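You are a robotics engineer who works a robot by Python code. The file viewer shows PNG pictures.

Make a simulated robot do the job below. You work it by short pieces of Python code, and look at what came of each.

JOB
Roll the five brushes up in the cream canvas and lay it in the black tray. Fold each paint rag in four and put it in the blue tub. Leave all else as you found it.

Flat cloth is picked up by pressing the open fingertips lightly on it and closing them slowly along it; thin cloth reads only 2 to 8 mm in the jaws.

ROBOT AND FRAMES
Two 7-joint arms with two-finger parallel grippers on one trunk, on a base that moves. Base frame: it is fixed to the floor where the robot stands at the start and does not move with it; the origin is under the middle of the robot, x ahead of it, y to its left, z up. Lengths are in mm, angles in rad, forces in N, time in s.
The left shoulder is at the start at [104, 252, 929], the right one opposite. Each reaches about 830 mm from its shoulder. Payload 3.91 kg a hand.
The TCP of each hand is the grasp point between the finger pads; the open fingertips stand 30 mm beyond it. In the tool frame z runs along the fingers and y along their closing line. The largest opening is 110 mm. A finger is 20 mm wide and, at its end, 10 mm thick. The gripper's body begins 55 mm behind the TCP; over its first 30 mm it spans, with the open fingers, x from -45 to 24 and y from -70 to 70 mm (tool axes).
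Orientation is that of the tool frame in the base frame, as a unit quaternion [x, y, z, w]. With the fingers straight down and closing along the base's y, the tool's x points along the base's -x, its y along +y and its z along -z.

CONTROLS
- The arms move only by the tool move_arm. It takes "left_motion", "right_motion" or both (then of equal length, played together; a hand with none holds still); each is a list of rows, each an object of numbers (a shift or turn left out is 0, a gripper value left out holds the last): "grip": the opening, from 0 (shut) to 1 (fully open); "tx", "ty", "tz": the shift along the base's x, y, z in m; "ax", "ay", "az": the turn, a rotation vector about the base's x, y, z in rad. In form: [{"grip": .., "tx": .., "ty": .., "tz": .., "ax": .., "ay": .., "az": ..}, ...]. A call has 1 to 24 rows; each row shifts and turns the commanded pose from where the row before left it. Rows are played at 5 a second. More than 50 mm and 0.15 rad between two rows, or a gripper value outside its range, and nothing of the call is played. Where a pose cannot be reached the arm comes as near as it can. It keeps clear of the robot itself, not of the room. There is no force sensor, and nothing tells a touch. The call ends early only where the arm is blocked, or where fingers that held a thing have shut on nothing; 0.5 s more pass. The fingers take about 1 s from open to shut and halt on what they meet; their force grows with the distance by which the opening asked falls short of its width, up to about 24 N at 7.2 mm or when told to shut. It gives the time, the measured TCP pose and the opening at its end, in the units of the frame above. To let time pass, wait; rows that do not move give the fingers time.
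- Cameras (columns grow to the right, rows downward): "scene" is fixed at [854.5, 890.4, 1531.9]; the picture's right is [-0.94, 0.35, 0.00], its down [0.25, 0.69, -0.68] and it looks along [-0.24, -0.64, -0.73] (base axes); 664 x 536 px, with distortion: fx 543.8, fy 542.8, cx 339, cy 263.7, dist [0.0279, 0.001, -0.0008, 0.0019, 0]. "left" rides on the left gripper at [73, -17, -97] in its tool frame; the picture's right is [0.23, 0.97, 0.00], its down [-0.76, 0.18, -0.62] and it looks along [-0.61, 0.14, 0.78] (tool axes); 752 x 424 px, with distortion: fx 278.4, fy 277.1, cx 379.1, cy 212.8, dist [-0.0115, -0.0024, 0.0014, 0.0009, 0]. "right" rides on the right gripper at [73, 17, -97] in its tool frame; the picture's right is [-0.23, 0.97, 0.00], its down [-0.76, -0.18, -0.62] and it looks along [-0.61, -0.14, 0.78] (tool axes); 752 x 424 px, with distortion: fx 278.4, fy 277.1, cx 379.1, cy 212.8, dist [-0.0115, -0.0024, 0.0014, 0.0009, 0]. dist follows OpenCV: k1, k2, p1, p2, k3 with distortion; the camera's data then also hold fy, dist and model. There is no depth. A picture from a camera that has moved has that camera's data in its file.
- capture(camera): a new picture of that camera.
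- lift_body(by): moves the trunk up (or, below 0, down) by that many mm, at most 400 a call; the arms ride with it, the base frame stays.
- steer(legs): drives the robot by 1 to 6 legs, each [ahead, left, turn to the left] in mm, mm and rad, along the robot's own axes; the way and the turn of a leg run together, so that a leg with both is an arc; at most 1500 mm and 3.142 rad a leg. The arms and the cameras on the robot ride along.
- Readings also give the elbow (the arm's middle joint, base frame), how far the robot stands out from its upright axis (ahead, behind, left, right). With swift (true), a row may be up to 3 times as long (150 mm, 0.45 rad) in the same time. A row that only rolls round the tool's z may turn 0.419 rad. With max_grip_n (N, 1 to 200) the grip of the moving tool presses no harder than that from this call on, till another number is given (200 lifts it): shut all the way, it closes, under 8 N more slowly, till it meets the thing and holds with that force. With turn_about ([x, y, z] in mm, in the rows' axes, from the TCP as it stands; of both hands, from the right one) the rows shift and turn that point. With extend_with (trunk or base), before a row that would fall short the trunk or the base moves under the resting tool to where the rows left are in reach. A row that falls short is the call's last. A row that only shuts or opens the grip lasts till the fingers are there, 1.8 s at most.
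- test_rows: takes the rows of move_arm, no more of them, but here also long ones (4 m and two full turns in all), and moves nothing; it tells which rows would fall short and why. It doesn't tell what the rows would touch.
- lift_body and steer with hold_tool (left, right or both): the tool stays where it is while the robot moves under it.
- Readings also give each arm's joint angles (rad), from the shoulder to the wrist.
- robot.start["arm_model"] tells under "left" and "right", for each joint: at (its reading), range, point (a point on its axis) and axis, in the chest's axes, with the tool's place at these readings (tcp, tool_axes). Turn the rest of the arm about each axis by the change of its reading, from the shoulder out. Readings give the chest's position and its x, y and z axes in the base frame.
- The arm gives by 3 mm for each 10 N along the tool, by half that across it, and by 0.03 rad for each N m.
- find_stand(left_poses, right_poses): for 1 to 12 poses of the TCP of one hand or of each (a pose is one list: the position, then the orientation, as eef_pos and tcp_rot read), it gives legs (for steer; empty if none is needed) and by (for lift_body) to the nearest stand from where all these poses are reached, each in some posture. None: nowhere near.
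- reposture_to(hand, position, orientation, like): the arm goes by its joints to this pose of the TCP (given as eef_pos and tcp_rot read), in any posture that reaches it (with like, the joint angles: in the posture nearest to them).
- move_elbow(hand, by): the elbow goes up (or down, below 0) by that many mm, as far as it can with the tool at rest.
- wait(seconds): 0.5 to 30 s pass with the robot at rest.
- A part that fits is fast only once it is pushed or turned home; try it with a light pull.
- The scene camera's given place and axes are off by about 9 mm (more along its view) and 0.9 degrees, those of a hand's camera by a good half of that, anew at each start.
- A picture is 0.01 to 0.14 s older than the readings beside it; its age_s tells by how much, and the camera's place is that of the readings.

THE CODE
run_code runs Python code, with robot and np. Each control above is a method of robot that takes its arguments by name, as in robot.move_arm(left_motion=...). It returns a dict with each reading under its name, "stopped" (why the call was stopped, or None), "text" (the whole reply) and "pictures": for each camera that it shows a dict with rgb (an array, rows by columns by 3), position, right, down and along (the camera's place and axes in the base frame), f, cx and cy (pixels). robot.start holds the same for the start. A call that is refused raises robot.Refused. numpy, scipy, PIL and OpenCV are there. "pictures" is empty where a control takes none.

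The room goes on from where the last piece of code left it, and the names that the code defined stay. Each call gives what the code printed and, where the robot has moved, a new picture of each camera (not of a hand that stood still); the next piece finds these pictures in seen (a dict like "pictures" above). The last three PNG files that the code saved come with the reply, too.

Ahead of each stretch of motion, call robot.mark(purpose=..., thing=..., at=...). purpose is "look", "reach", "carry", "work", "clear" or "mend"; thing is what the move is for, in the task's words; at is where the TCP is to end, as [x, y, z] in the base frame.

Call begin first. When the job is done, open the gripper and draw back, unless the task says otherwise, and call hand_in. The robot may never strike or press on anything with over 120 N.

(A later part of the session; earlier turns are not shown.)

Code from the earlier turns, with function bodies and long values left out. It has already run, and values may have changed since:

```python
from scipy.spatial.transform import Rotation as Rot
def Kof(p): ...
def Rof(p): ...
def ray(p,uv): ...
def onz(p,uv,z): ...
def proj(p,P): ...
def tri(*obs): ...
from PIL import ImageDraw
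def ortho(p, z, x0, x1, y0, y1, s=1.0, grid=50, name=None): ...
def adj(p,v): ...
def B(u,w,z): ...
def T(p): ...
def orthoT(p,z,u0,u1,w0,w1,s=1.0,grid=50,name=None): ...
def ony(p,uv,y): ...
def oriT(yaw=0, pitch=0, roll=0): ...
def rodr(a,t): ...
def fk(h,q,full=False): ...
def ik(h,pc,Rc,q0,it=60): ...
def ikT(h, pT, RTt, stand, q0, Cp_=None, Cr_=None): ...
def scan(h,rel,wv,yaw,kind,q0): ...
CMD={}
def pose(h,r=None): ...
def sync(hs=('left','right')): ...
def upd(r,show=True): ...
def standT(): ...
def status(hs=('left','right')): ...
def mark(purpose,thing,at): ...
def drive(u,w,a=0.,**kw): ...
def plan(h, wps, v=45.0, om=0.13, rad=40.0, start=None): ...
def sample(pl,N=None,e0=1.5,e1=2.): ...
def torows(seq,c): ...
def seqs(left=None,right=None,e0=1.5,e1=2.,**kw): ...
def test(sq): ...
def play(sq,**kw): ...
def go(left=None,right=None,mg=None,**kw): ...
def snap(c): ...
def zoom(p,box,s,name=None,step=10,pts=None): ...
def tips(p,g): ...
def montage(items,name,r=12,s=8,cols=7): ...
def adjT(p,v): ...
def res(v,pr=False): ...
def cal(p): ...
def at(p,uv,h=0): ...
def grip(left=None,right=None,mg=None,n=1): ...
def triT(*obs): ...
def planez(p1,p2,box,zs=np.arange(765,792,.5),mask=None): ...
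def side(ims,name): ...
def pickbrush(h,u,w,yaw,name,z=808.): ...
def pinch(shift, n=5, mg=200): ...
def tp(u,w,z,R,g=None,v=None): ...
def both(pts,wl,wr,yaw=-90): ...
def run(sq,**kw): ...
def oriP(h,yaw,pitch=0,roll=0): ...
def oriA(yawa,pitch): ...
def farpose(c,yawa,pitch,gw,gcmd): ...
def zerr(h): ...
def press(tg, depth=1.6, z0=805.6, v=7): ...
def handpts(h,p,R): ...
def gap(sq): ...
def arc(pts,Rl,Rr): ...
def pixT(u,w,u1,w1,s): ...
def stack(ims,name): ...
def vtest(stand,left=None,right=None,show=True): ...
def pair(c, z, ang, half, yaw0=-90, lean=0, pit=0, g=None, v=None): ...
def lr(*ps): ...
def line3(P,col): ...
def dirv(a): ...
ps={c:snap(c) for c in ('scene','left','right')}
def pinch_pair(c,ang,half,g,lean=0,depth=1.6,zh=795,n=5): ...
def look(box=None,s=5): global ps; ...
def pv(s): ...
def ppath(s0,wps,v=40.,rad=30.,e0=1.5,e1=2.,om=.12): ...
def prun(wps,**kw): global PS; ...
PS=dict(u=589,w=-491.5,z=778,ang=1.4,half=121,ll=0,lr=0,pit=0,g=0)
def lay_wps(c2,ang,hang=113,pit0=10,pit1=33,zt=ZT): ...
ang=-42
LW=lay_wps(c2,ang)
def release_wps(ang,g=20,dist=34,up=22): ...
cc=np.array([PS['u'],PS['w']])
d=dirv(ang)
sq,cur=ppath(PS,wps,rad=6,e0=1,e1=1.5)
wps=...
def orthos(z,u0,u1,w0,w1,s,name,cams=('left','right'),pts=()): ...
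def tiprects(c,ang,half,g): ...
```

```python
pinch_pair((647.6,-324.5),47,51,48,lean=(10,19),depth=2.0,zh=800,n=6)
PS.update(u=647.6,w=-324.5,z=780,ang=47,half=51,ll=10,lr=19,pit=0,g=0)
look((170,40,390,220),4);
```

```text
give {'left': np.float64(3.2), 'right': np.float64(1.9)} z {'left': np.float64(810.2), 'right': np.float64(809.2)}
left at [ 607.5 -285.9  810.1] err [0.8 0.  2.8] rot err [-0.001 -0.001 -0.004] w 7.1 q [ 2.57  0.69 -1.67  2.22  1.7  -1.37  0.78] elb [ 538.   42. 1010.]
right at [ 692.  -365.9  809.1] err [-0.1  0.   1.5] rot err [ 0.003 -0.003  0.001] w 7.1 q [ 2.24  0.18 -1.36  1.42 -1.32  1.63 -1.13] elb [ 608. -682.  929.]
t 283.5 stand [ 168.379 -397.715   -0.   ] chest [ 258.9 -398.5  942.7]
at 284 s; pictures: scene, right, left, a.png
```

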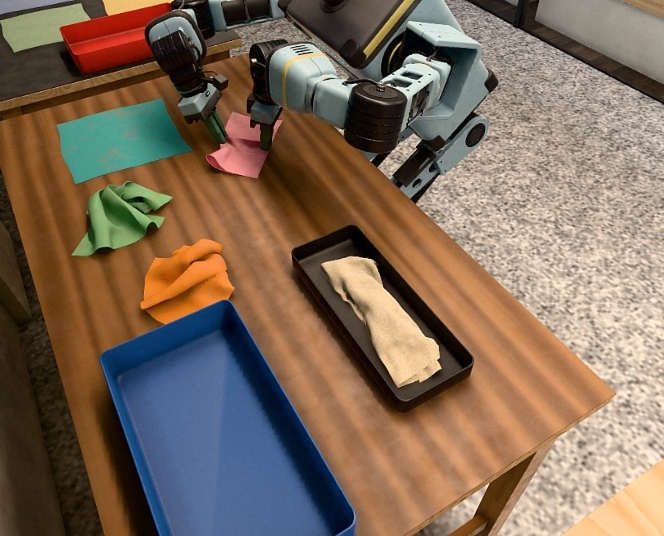

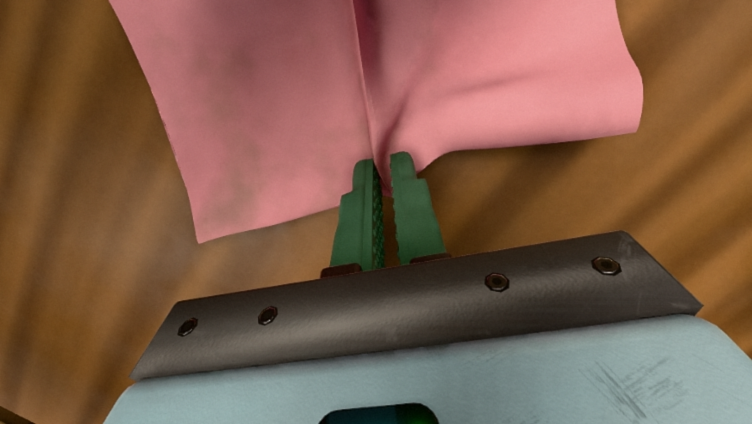

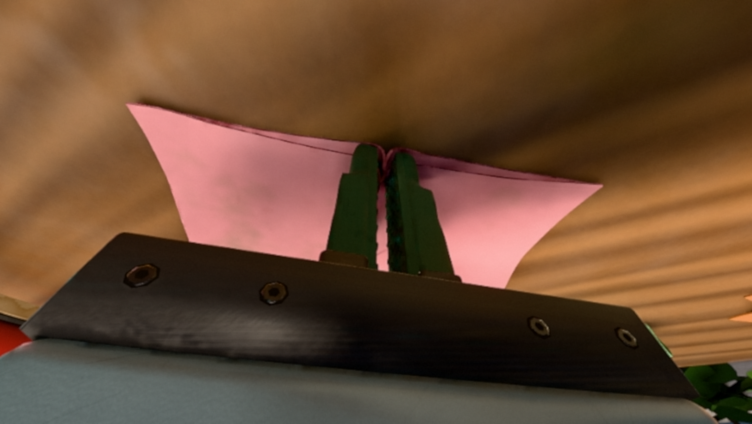

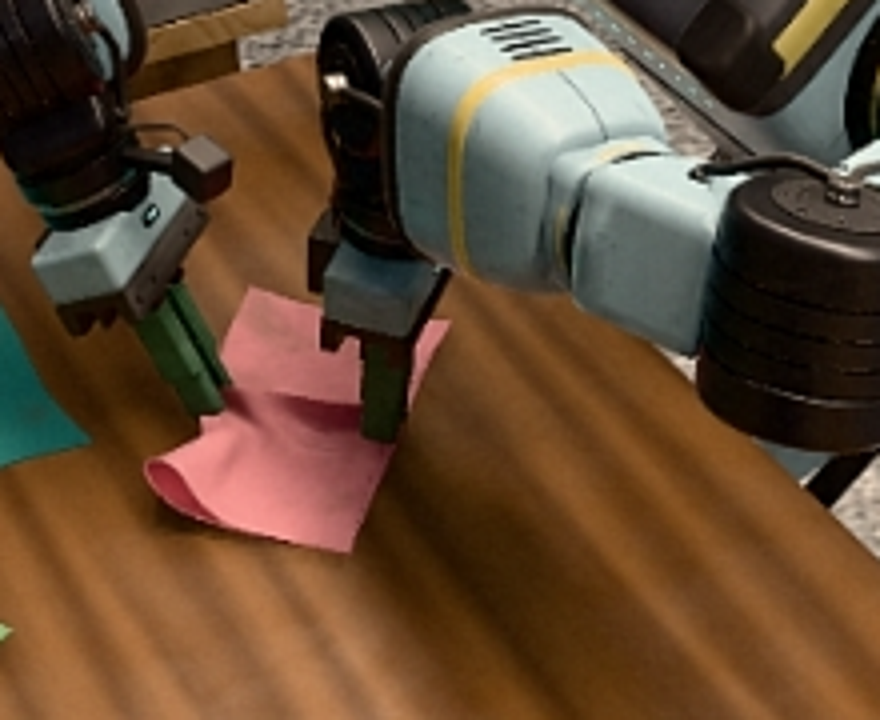

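```python
wps=[dict(z=915,v=26),dict(c=(735,-385),z=972,ang=0,pit=-12,v=30)]
sq,cur=ppath(PS,wps);print(len(sq['left']),gap(sq),test(sq))
mark('work','pink paint rag',sq['left'][-1][0])
prun(wps);status()
look((110,20,330,220),4);
```

```text
14 39 every row is in reach
rows 14 gap 39
left at [ 729.6 -328.4 1000.9] err [ 0.5  0.4 -0.1] rot err [-0.    -0.002 -0.001] w 6.2 q [ 2.64  0.4  -1.33  1.49  1.79 -1.74 -0.42] elb [ 567.  -45. 1055.]
right at [ 729.  -445.9  999.4] err [-0.1 -0.1 -0.4] rot err [ 0.001  0.002 -0.001] w 2.2 q [ 2.57  0.41 -1.25  1.52 -1.35  1.63 -0.39] elb [ 573. -756. 1036.]
t 286.8 stand [ 168.379 -397.715   -0.   ] chest [ 259.4 -398.2  942.9]
at 287 s; pictures: scene, right, left, a.png
```

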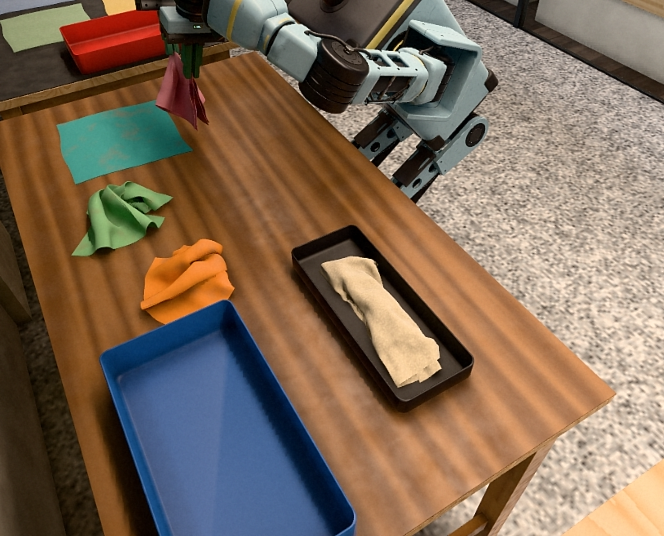

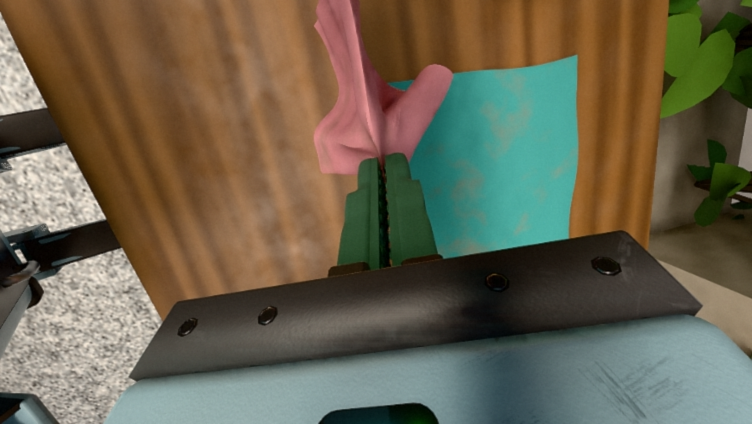

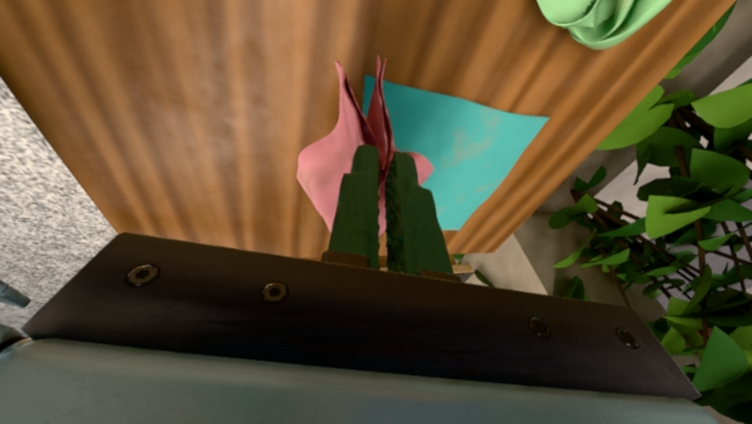

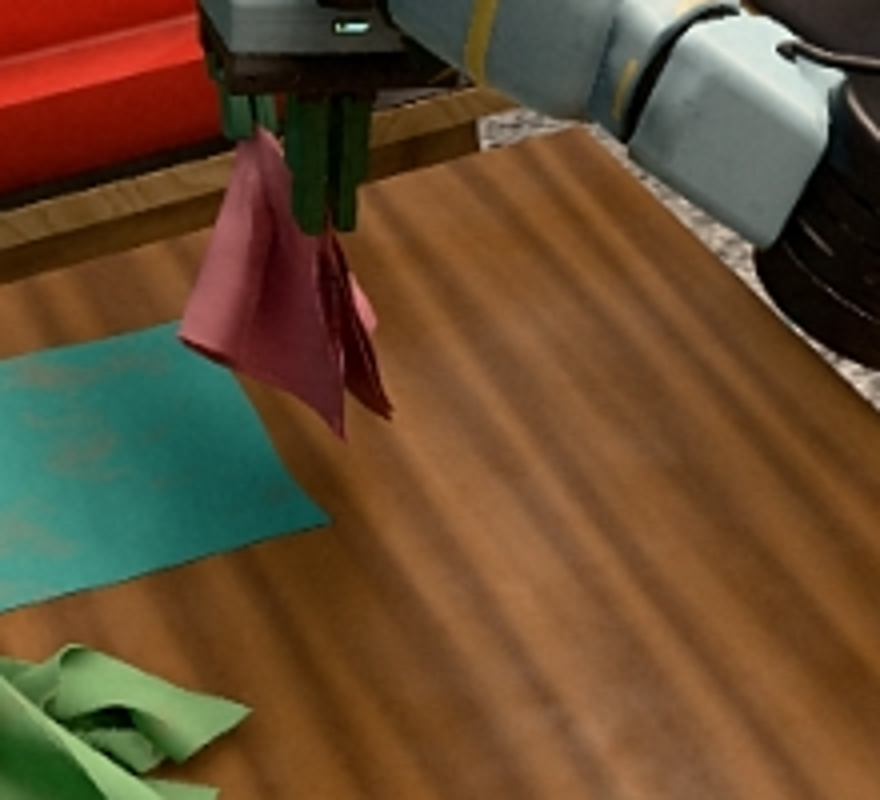

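```python
zoom(ps['right'],(280,0,480,200),4.5,'a.png',step=0);zoom(ps['left'],(270,30,470,260),4,'b.png',step=0);zoom(ps['scene'],(140,35,230,140),9,'c.png',step=0)
print('far lobe',triT((ps['right'],(442,72)),(ps['scene'],(155,103))))
print('far free corner',triT((ps['left'],(381,56)),(ps['scene'],(196.5,130))),'near free corner',triT((ps['left'],(336,61)),(ps['scene'],(208,124.5))))
print('near lobe',triT((ps['right'],(316,135)),(ps['left'],(298,158))))
```

```text
far lobe (array([ 804.7, -388. ,  903.1]), [4.5, 4.5])
far free corner (array([ 751.8, -322.8,  855.5]), [0.4, 0.4]) near free corner (array([ 720.4, -333.6,  852.2]), [0.7, 0.7])
near lobe (array([ 695.7, -409.7,  876.2]), [2.1, 2.1])
at 287 s; pictures: a.png, b.png, c.png
```

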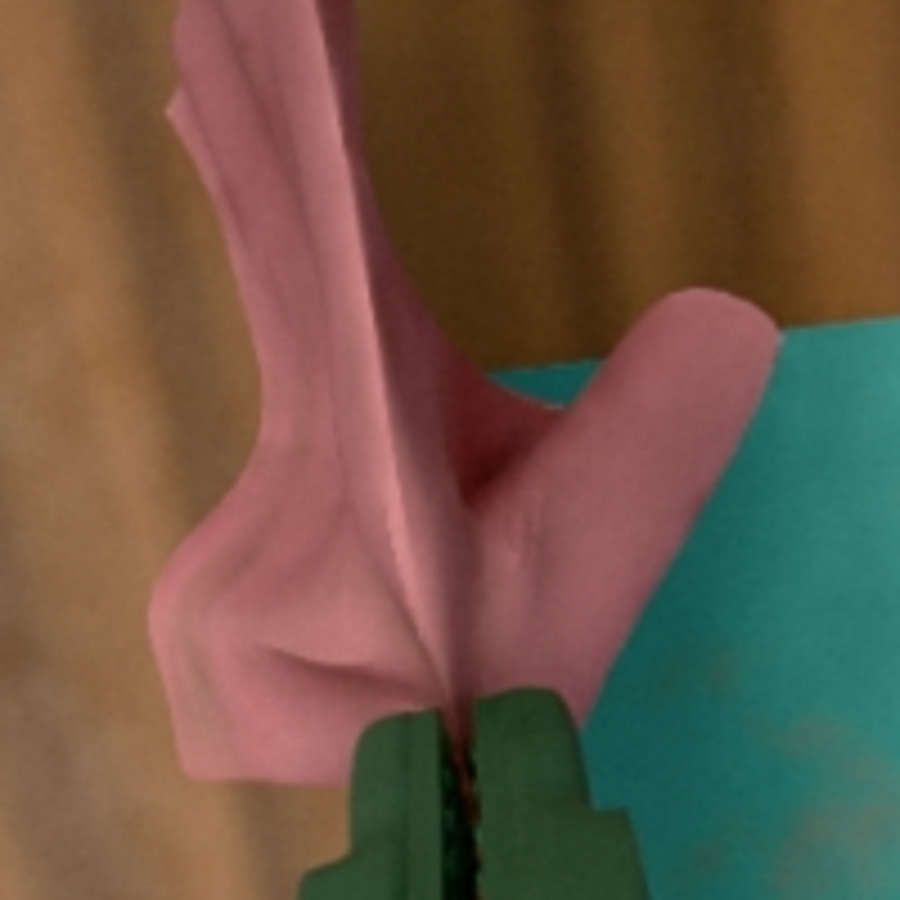

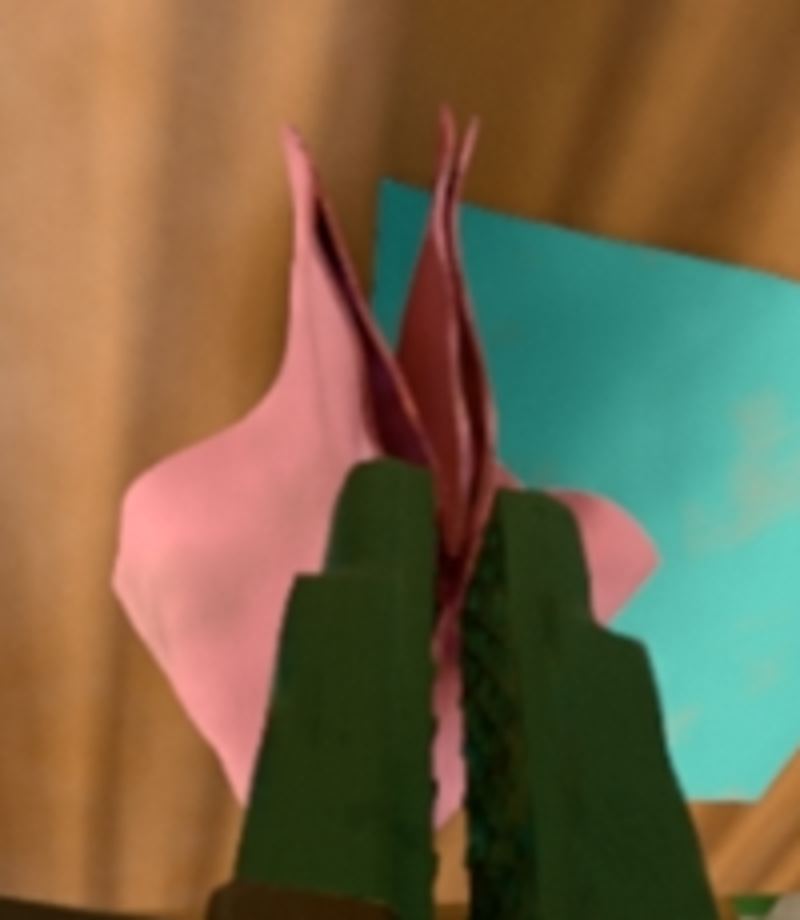

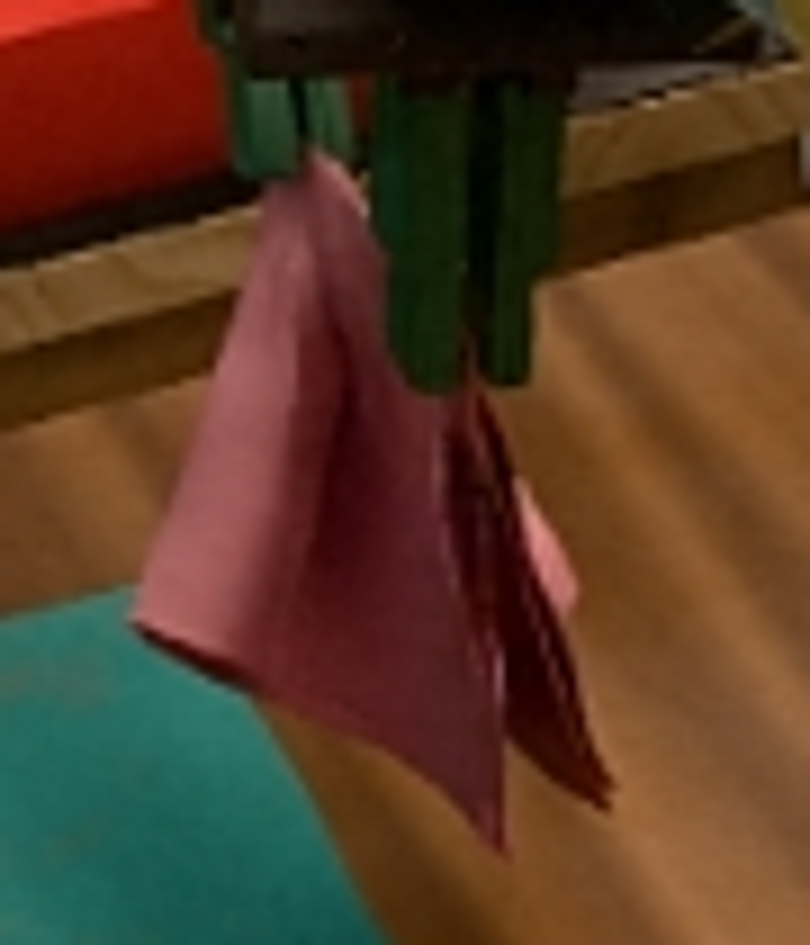

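```python
def pdrive(u,w):
    a=np.array(standT()[:2]);old={h:list(CMD[h]) for h in CMD}
    r=robot.steer(legs=[[float(u-a[0]),float(w-a[1]),float(-standT()[2])]]);upd(r);dlt=np.array(standT()[:2])-a
    for h in CMD: CMD[h]=[old[h][0]+np.r_[dlt,0],old[h][1],old[h][2]]
    PS['u']+=dlt[0];PS['w']+=dlt[1];print(r['stopped'],dlt)
L=(10,19)
vtest((150,-130),**lr(pair((720,-120),972,0,51,lean=L,pit=-12),pair((790,-130),905,0,51,lean=L,pit=-38),pair((720,-120),870,0,51,lean=L,pit=-36),pair((620,-105),792,0,51,lean=L,pit=-28),pair((600,-105),810,0,65,lean=L,pit=-20)))
vtest((168,-130),**lr(pair((720,-120),972,0,51,lean=L,pit=-12),pair((790,-130),905,0,51,lean=L,pit=-38),pair((720,-120),870,0,51,lean=L,pit=-36),pair((630,-105),792,0,51,lean=L,pit=-28),pair((610,-105),810,0,65,lean=L,pit=-20)))
```

```text
(150, -130) gaps [39, 39, 39, 39, 66] -> every row is in reach
(168, -130) gaps [39, 39, 39, 39, 66] -> every row is in reach
at 288 s; pictures: scene
```

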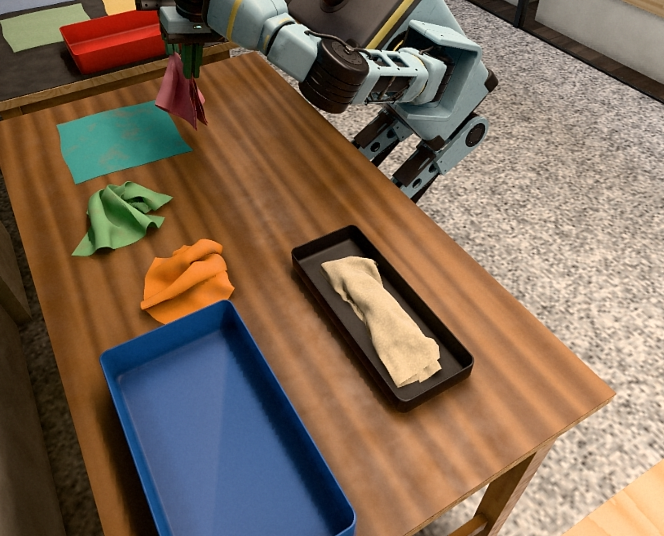

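```python
mark('carry','pink paint rag',(615,-80,820))
pdrive(168,-160)
prun([dict(c=(778,-158),z=908,pit=-38,v=25)]);status()
look((140,110,320,290),5);
```

```text
None [  1.539 240.623]
rows 6 gap 39
left at [757.6 -98.5 931.4] err [-2.4  3.3 -0.1] rot err [-0.003 -0.002  0.009] w 6.2 q [ 2.56  0.49 -1.46  1.86  1.29 -1.43 -0.22] elb [ 565.  227. 1022.]
right at [ 758.3 -215.9  930. ] err [-2.3  2.9 -0.4] rot err [-0.002  0.003  0.005] w 2.2 q [ 2.45  0.57 -1.35  1.9  -1.86  1.33 -0.31] elb [ 566. -564.  990.]
t 292.2 stand [ 169.875 -156.779    0.009] chest [ 258.7 -157.4  941.9]
at 293 s; pictures: scene, right, left, a.png
```

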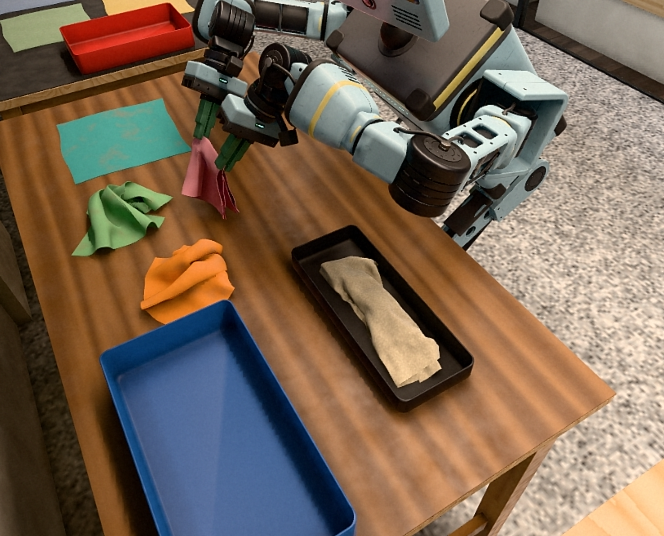

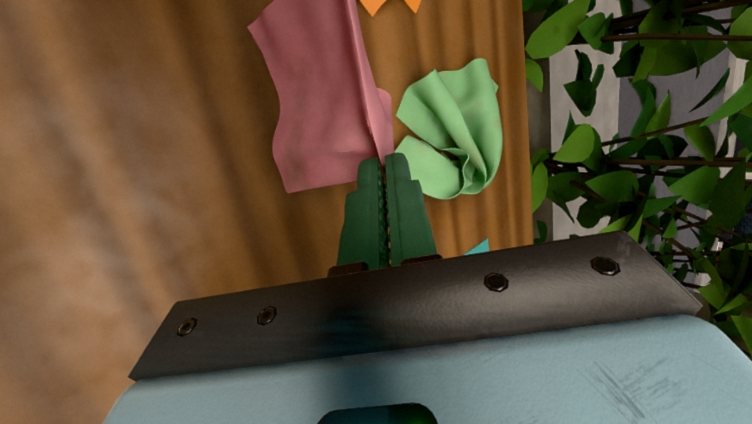

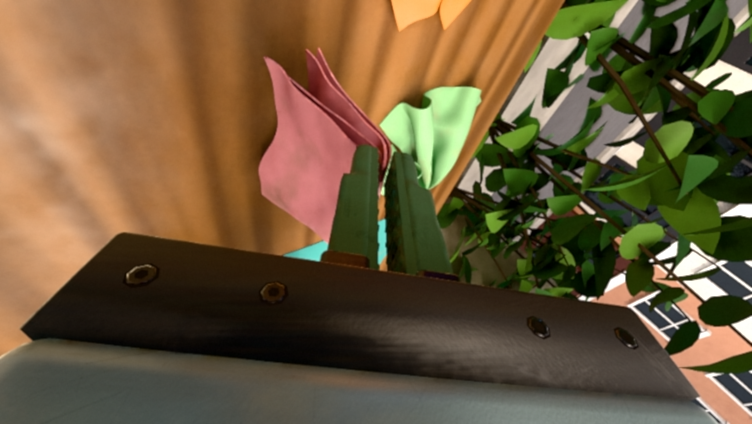

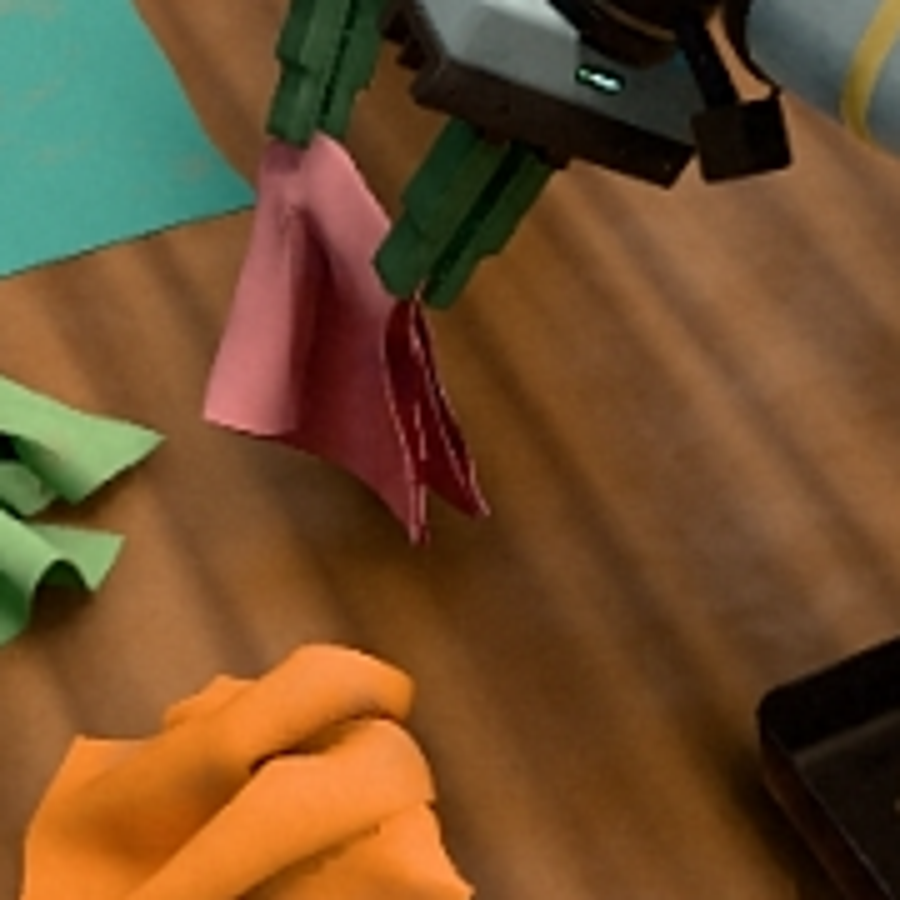

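```python
def rebase():
    e=np.mean([pose(h)[0]-CMD[h][0] for h in CMD],0);e[2]=0
    da=np.mean([Rot.from_matrix(pose(h)[1]@CMD[h][1].T).as_rotvec()[2] for h in CMD])
    c=np.array([PS['u'],PS['w'],0]);Rz=Rot.from_rotvec([0,0,da]).as_matrix()
    for h in CMD: CMD[h]=[c+Rz@(CMD[h][0]-c)+e,Rz@CMD[h][1],CMD[h][2]]
    PS['u']+=e[0];PS['w']+=e[1];PS['ang']+=np.degrees(da)
rebase()
prun([dict(c=(748,-154),z=884,v=18),dict(c=(700,-150),z=860,pit=-36,v=20),dict(c=(650,-143),z=815,pit=-32,v=20),dict(c=(618,-140),z=797,pit=-28,ang=0,v=14)],rad=15);status()
look((180,110,360,290),5);
```

```text
rows 13 gap 39
left at [604.3 -83.1 822.9] err [-0.1  0.7 -0.3] rot err [-0.  0.  0.] w 6.2 q [ 2.44  0.59 -1.51  2.39  1.28 -1.5   0.21] elb [561. 256. 983.]
right at [ 604.9 -201.2  821.4] err [ 0.2 -0.4 -0.7] rot err [-0.001  0.003  0.005] w 2.2 q [ 2.33  0.59 -1.44  2.4  -1.95  1.42  0.19] elb [ 569. -567.  953.]
t 296.4 stand [ 169.875 -156.779    0.009] chest [ 258.6 -157.5  942.6]
at 297 s; pictures: scene, right, left, a.png
```

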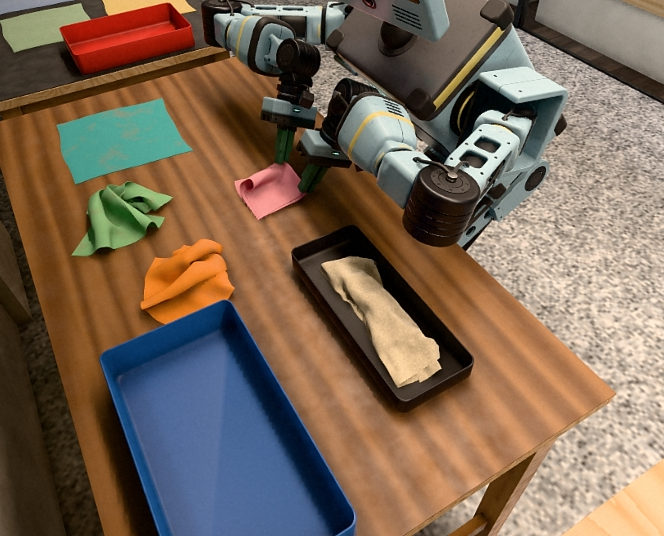

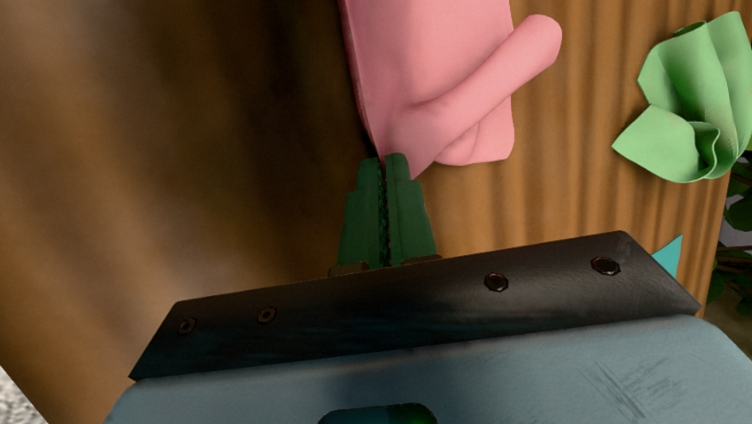

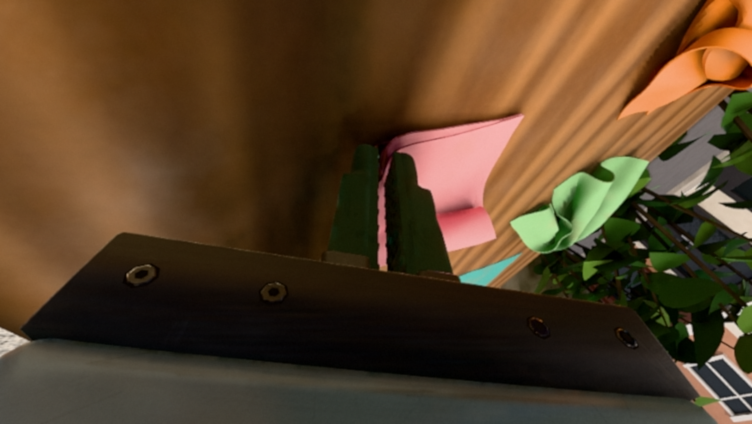

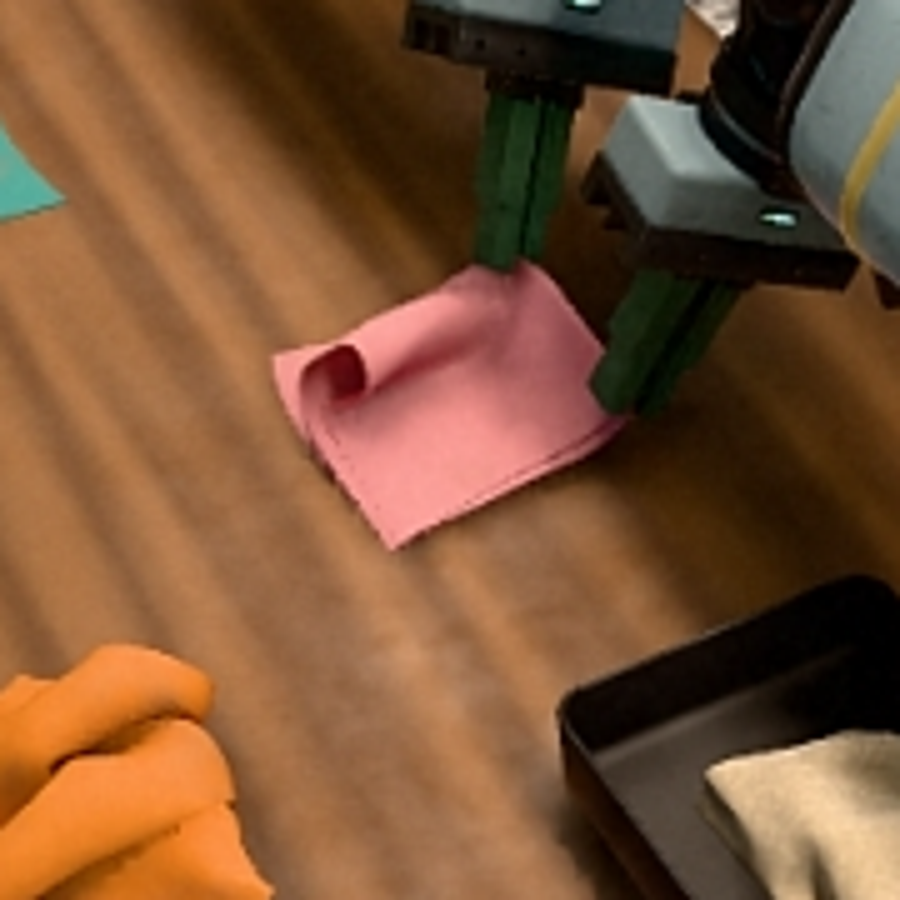

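```python
CMD['right'][2]=2.;p,R=CMD['right'][:2]
mark('mend','pink paint rag',(690,-215,860))
sq=seqs(right=[(p+[-2,0,2],None,20,1),(p+[-10,-20,12],None,20,14),tp(640,-225,845,oriP('right',-90,-14,18),16,25)],rad=6,e0=1)
print(gap(sq));run(sq);status()
look((180,110,360,290),5)
orthos(786,570,790,-260,-40,2.4,'b.png',cams=('scene','left','right'))
```

```text
39
left at [604.4 -83.1 823. ] err [ 0.   0.7 -0.2] rot err [-0.  0.  0.] w 6.2 q [ 2.44  0.59 -1.51  2.39  1.28 -1.5   0.2 ] elb [561. 256. 983.]
right at [ 632.4 -233.6  872.6] err [-0.4  0.4 -0.1] rot err [-0.004  0.005 -0.001] w 16.7 q [ 2.39  0.65 -1.31  2.16 -1.53  1.48  0.01] elb [ 555. -587.  973.]
t 299.1 stand [ 169.856 -156.877    0.009] chest [ 258.6 -157.5  942.6]
at 299 s; pictures: scene, right, a.png, b.png
```

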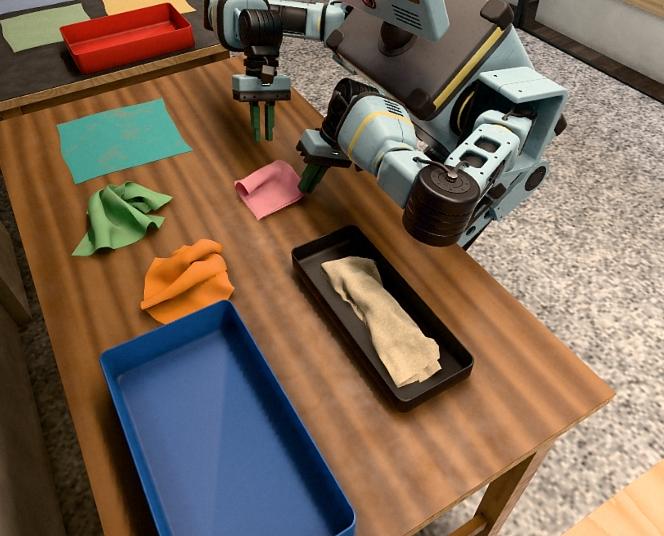

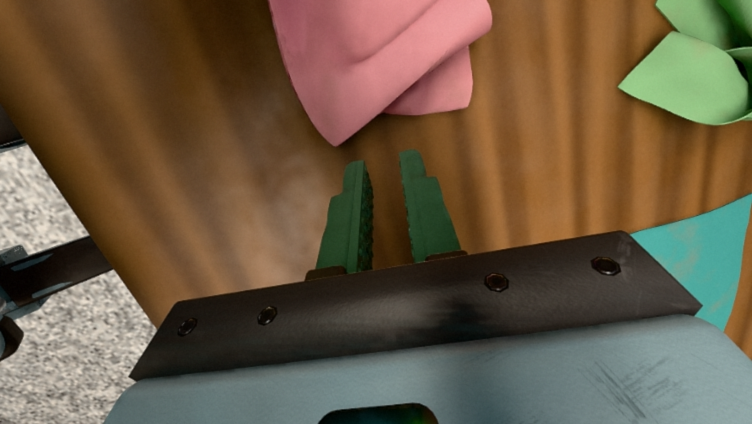

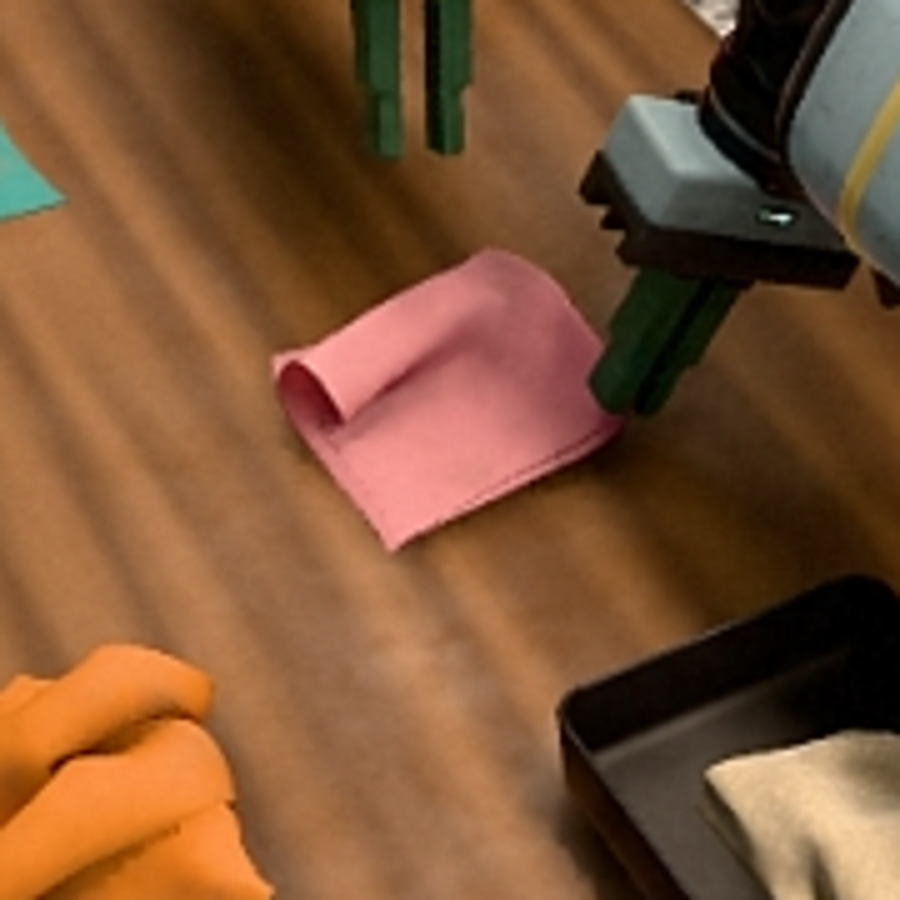

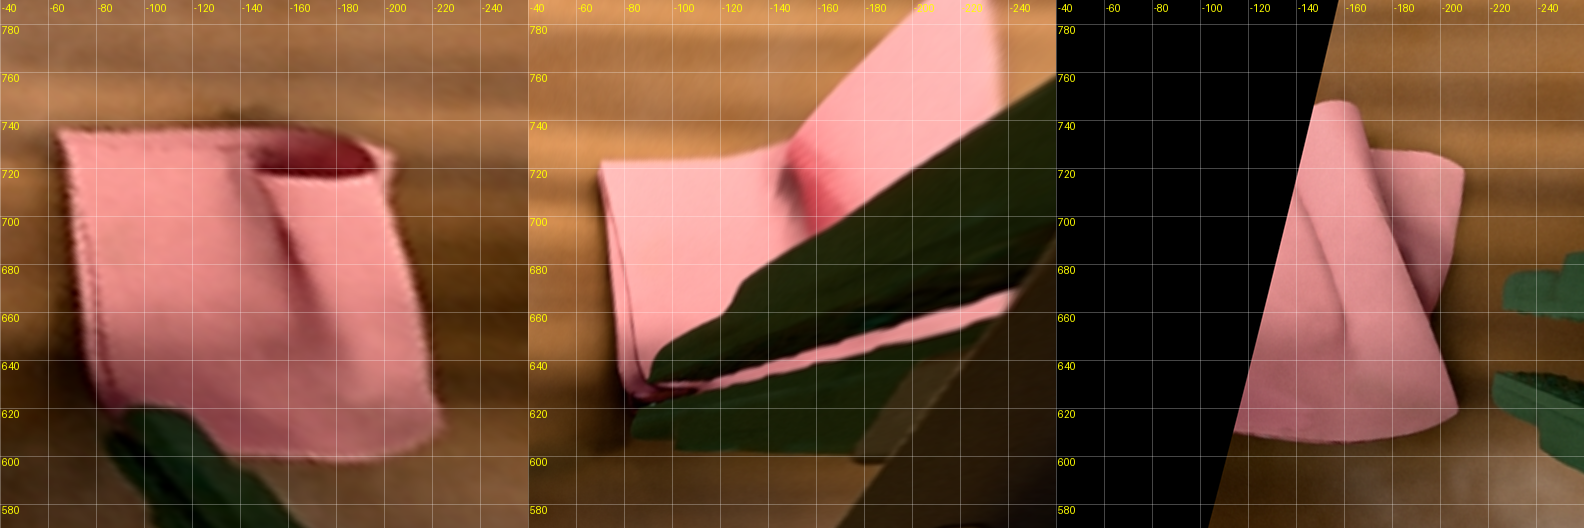

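```python
Rs=oriP('right',-96,5,22)
sq=seqs(right=[tp(690,-140,842,Rs,30,28),tp(694,-122,800,Rs,30,14),tp(697,-155,799,Rs,30,10),tp(698,-192,794,Rs,30,10)],rad=8)
print(len(sq['right']),gap(sq),test(sq))
```

```text
16 14 every row is in reach
at 299 s; pictures: scene
```

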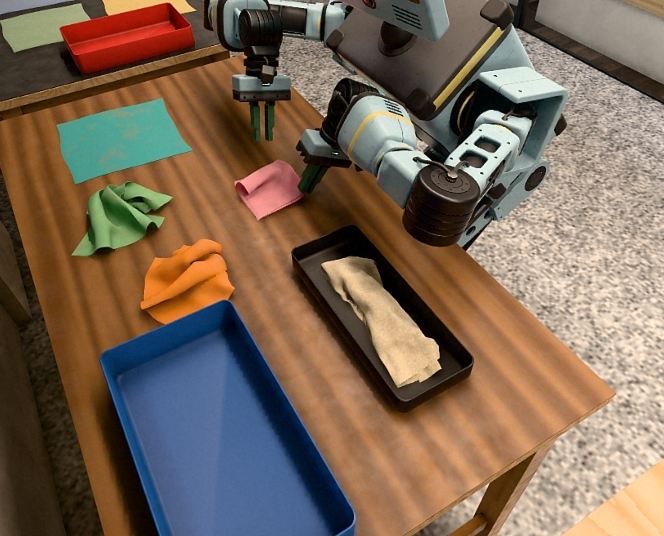

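```python
Rs=oriP('right',-96,14,24)
sq=seqs(right=[tp(700,-145,842,Rs,14,28),tp(701,-124,803,Rs,14,14),tp(702,-155,802,Rs,14,10),tp(702,-192,797,Rs,14,10)],rad=8)
print(len(sq['right']),gap(sq))
mark('mend','pink paint rag',sq['right'][-1][0])
if gap(sq)>22: run(sq)
status()
look((180,110,360,290),5);
```

```text
16 27
left at [604.6 -83.1 823.2] err [ 0.2  0.7 -0. ] rot err [-0.  0.  0.] w 6.2 q [ 2.44  0.59 -1.51  2.39  1.28 -1.51  0.2 ] elb [560. 256. 982.]
right at [ 709.2 -204.   823.5] err [-0.1 -0.2 -0.1] rot err [ 0.    -0.001  0.002] w 13.6 q [ 2.22  0.46 -1.33  1.54 -1.2   1.54 -0.4 ] elb [ 588. -529.  924.]
t 302.7 stand [ 169.875 -156.779    0.009] chest [ 259.2 -157.4  941.6]
at 303 s; pictures: scene, right, a.png
```

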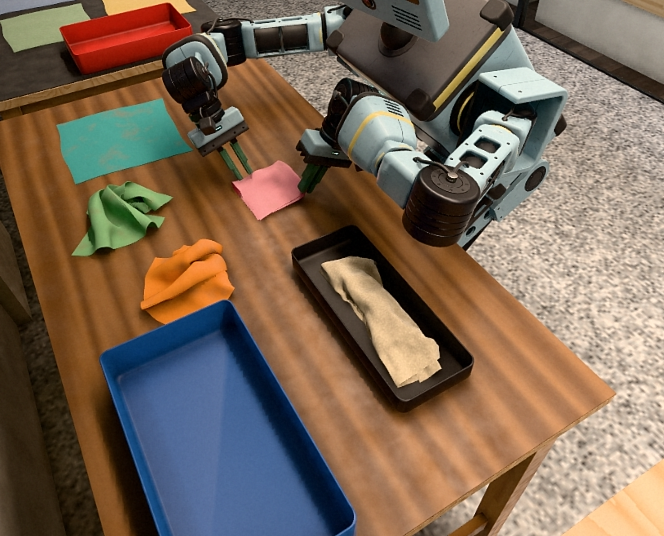

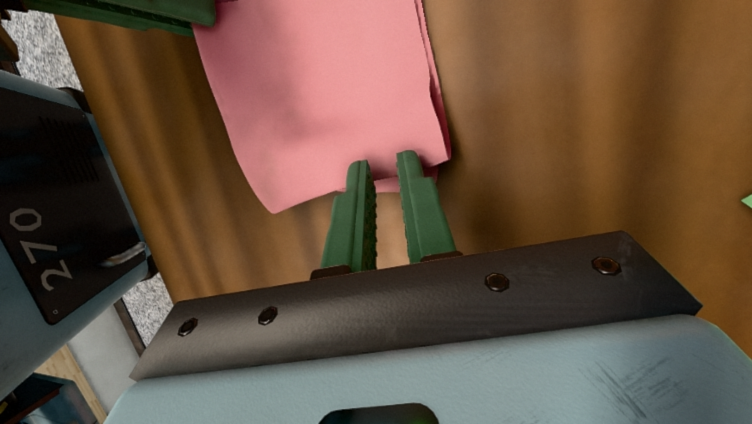

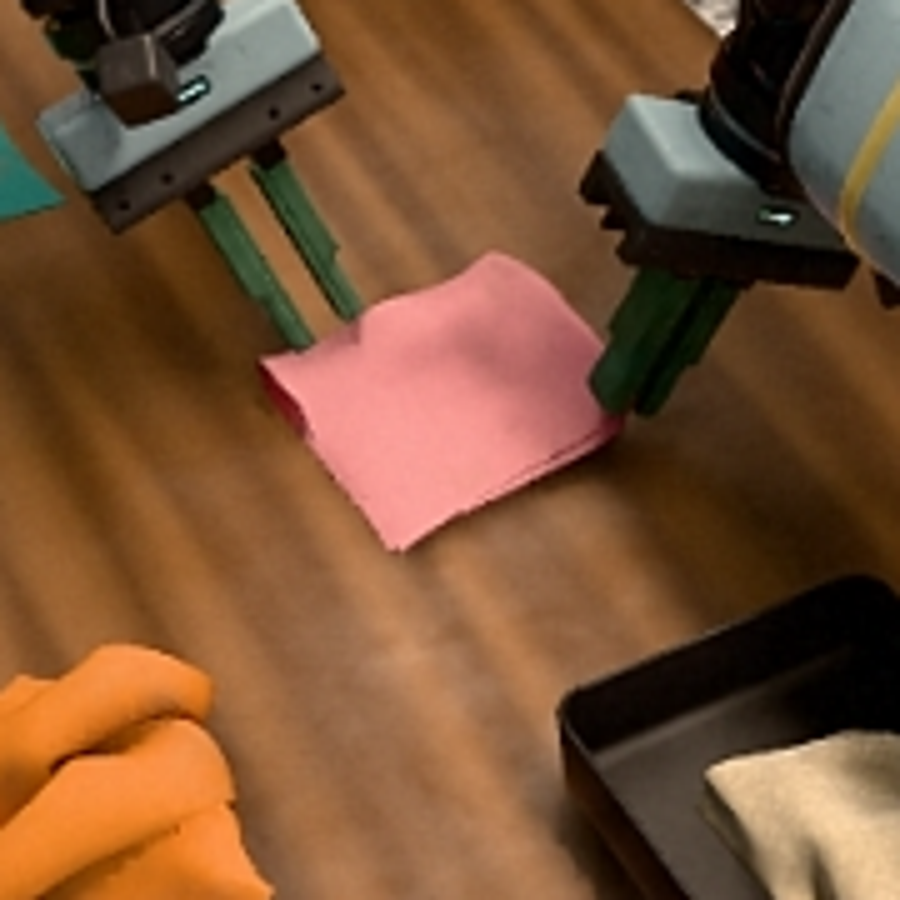

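```python
pA=ps['right'];sA=ps['scene']
print('apex',triT((pA,(272,213)),(sA,(180+492/5,110+252/5))))
print('top fold corner',triT((pA,(450,160)),(sA,(180+260/5,110+358/5))))
Rq=oriP('right',-90,-28,19)
sq=seqs(right=[tp(702,-196,793,Rs,14,3)]);run(sq);status(['right'])
sq=seqs(right=[tp(698,-204,822,Rs,18,14),tp(598,-210,835,Rq,36,25)],rad=15);print(gap(sq));
mark('reach','pink paint rag',tp(622,-200,796,Rq)[0])
run(sq);status()
look((180,110,360,290),5)
zoom(ps['right'],(280,0,520,240),4,'b.png',step=20);
```

```text
apex (array([ 617.4, -206. ,  795.8]), [0.2, 0.2])
top fold corner (array([ 735.7, -191.2,  796.1]), [0.7, 0.7])
right at [ 709.4 -207.5  819.2] err [ 0.1  0.3 -0.4] rot err [ 0.    -0.001  0.002] w 13.6 q [ 2.22  0.47 -1.33  1.55 -1.2   1.54 -0.41] elb [ 586. -532.  922.]
t 303.9 stand [ 169.875 -156.779    0.009] chest [ 259.1 -157.4  941.6]
55
left at [604.5 -83.1 822.8] err [ 0.1  0.7 -0.4] rot err [-0.  0.  0.] w 6.2 q [ 2.44  0.59 -1.51  2.39  1.28 -1.5   0.2 ] elb [560. 256. 982.]
right at [ 584.2 -218.8  860. ] err [ 0.2 -0.2 -0.1] rot err [-0.     0.001  0.001] w 35.6 q [ 2.45  0.61 -1.38  2.45 -1.81  1.49  0.39] elb [ 561. -574.  989.]
t 306.3 stand [ 169.875 -156.779    0.009] chest [ 258.7 -157.7  942.3]
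at 306 s; pictures: scene, right, a.png, b.png
```

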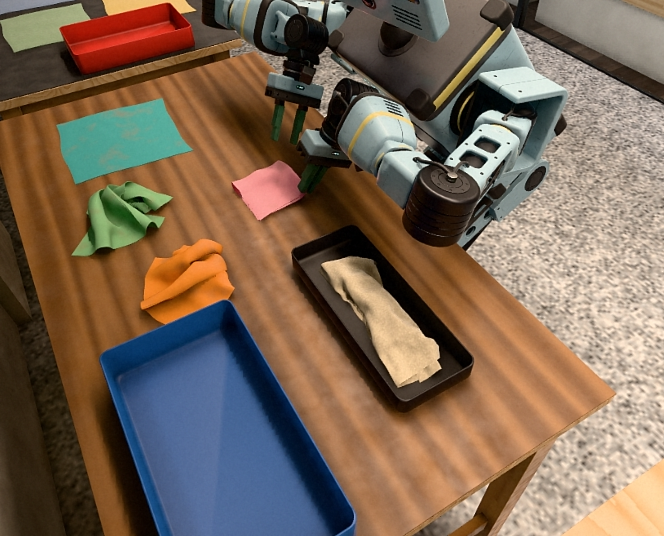

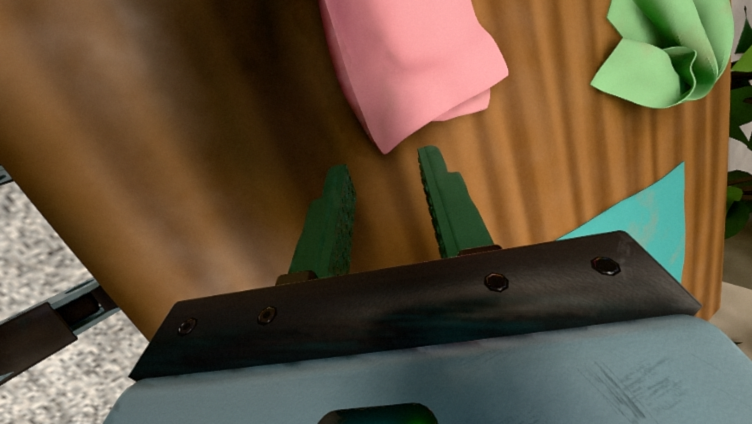

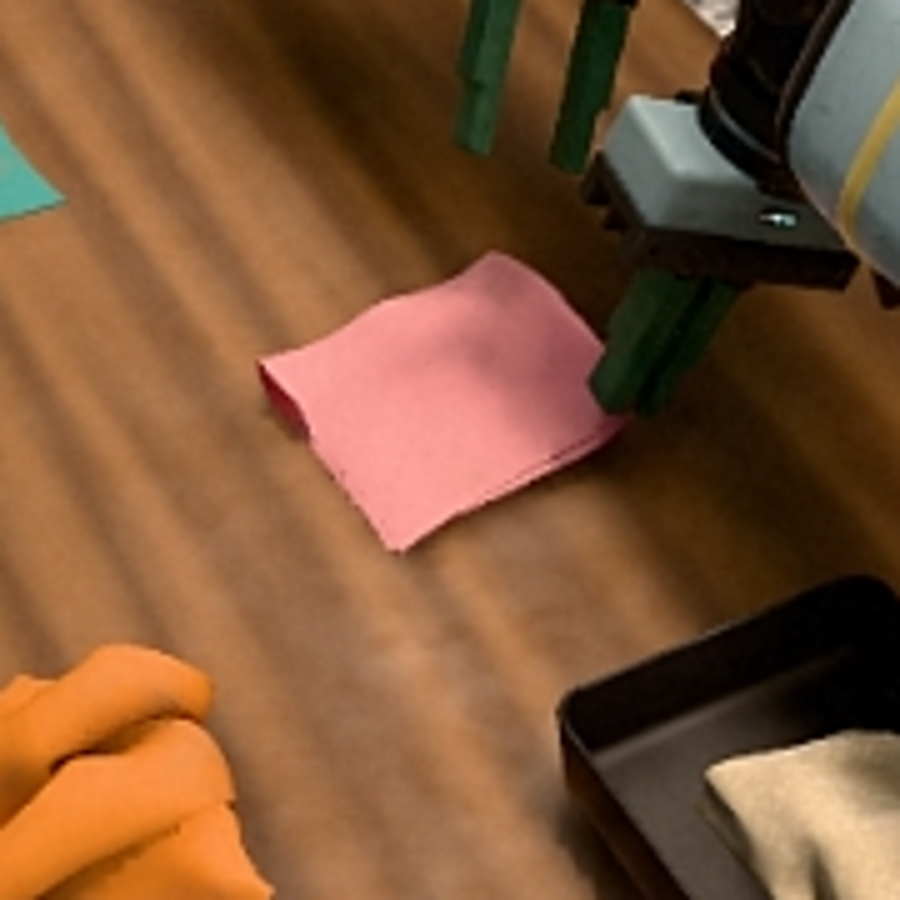

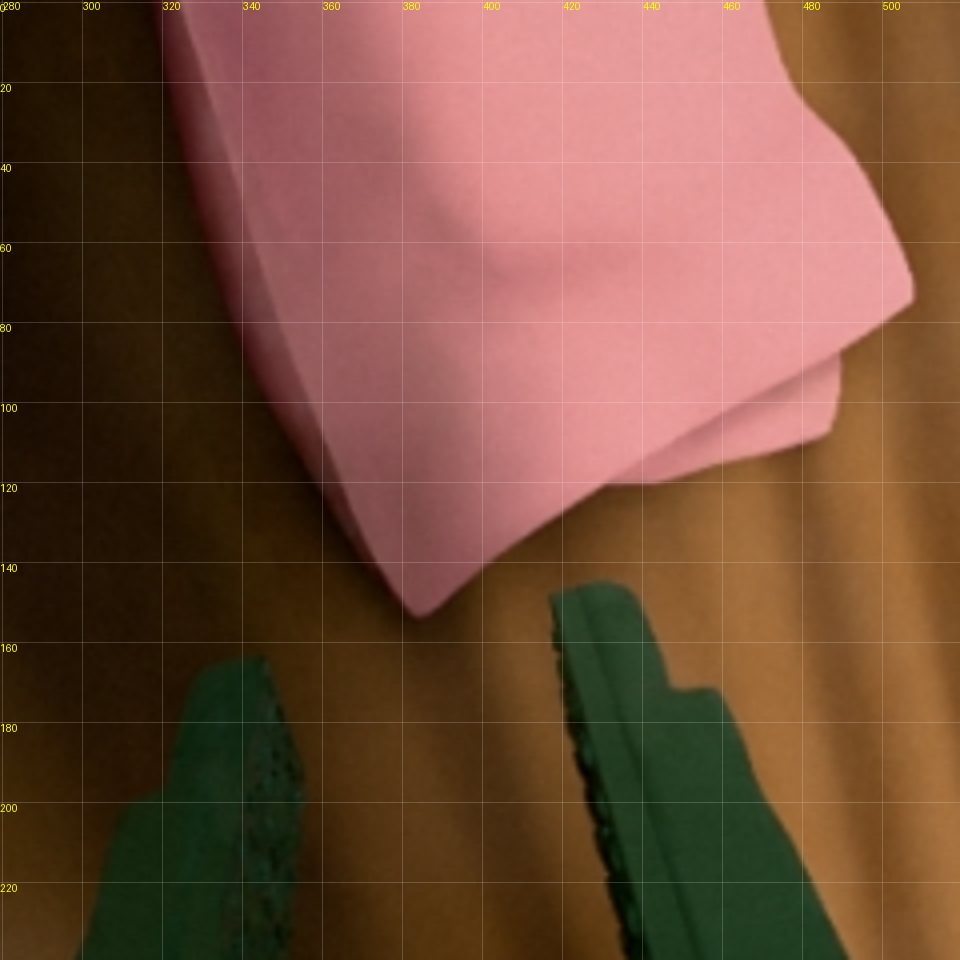

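```python
Rq2=oriP('right',-90,-12,19)
sq=seqs(right=[tp(615,-199,806,Rq2,38,16),tp(620,-195,787.5,Rq2,38,7)],rad=6);print(gap(sq));run(sq);status(['right'])
pB=snap('right')
pinch({'right':(15,1,1.5)},n=5);status(['right'])
look((180,110,360,290),5)
side([zoom(pB,(280,0,520,240),3,step=0),zoom(ps['right'],(280,0,520,240),3,step=0)],'b.png')
```

```text
38
right at [ 613.4 -204.1  815.3] err [-0.4  0.4  0. ] rot err [ 0.001  0.002 -0.001] w 38.6 q [ 2.3   0.6  -1.4   2.22 -1.66  1.39  0.12] elb [ 568. -571.  947.]
t 308.0 stand [ 169.875 -156.779    0.009] chest [ 258.7 -157.6  942.4]
right at [ 628.5 -203.4  817.5] err [-0.3  0.1  0.7] rot err [0.002 0.005 0.003] w 2.9 q [ 2.3   0.59 -1.4   2.17 -1.65  1.39  0.07] elb [ 569. -569.  946.]
t 309.3 stand [ 169.875 -156.779    0.009] chest [ 258.7 -157.7  942.4]
at 309 s; pictures: scene, right, a.png, b.png
```

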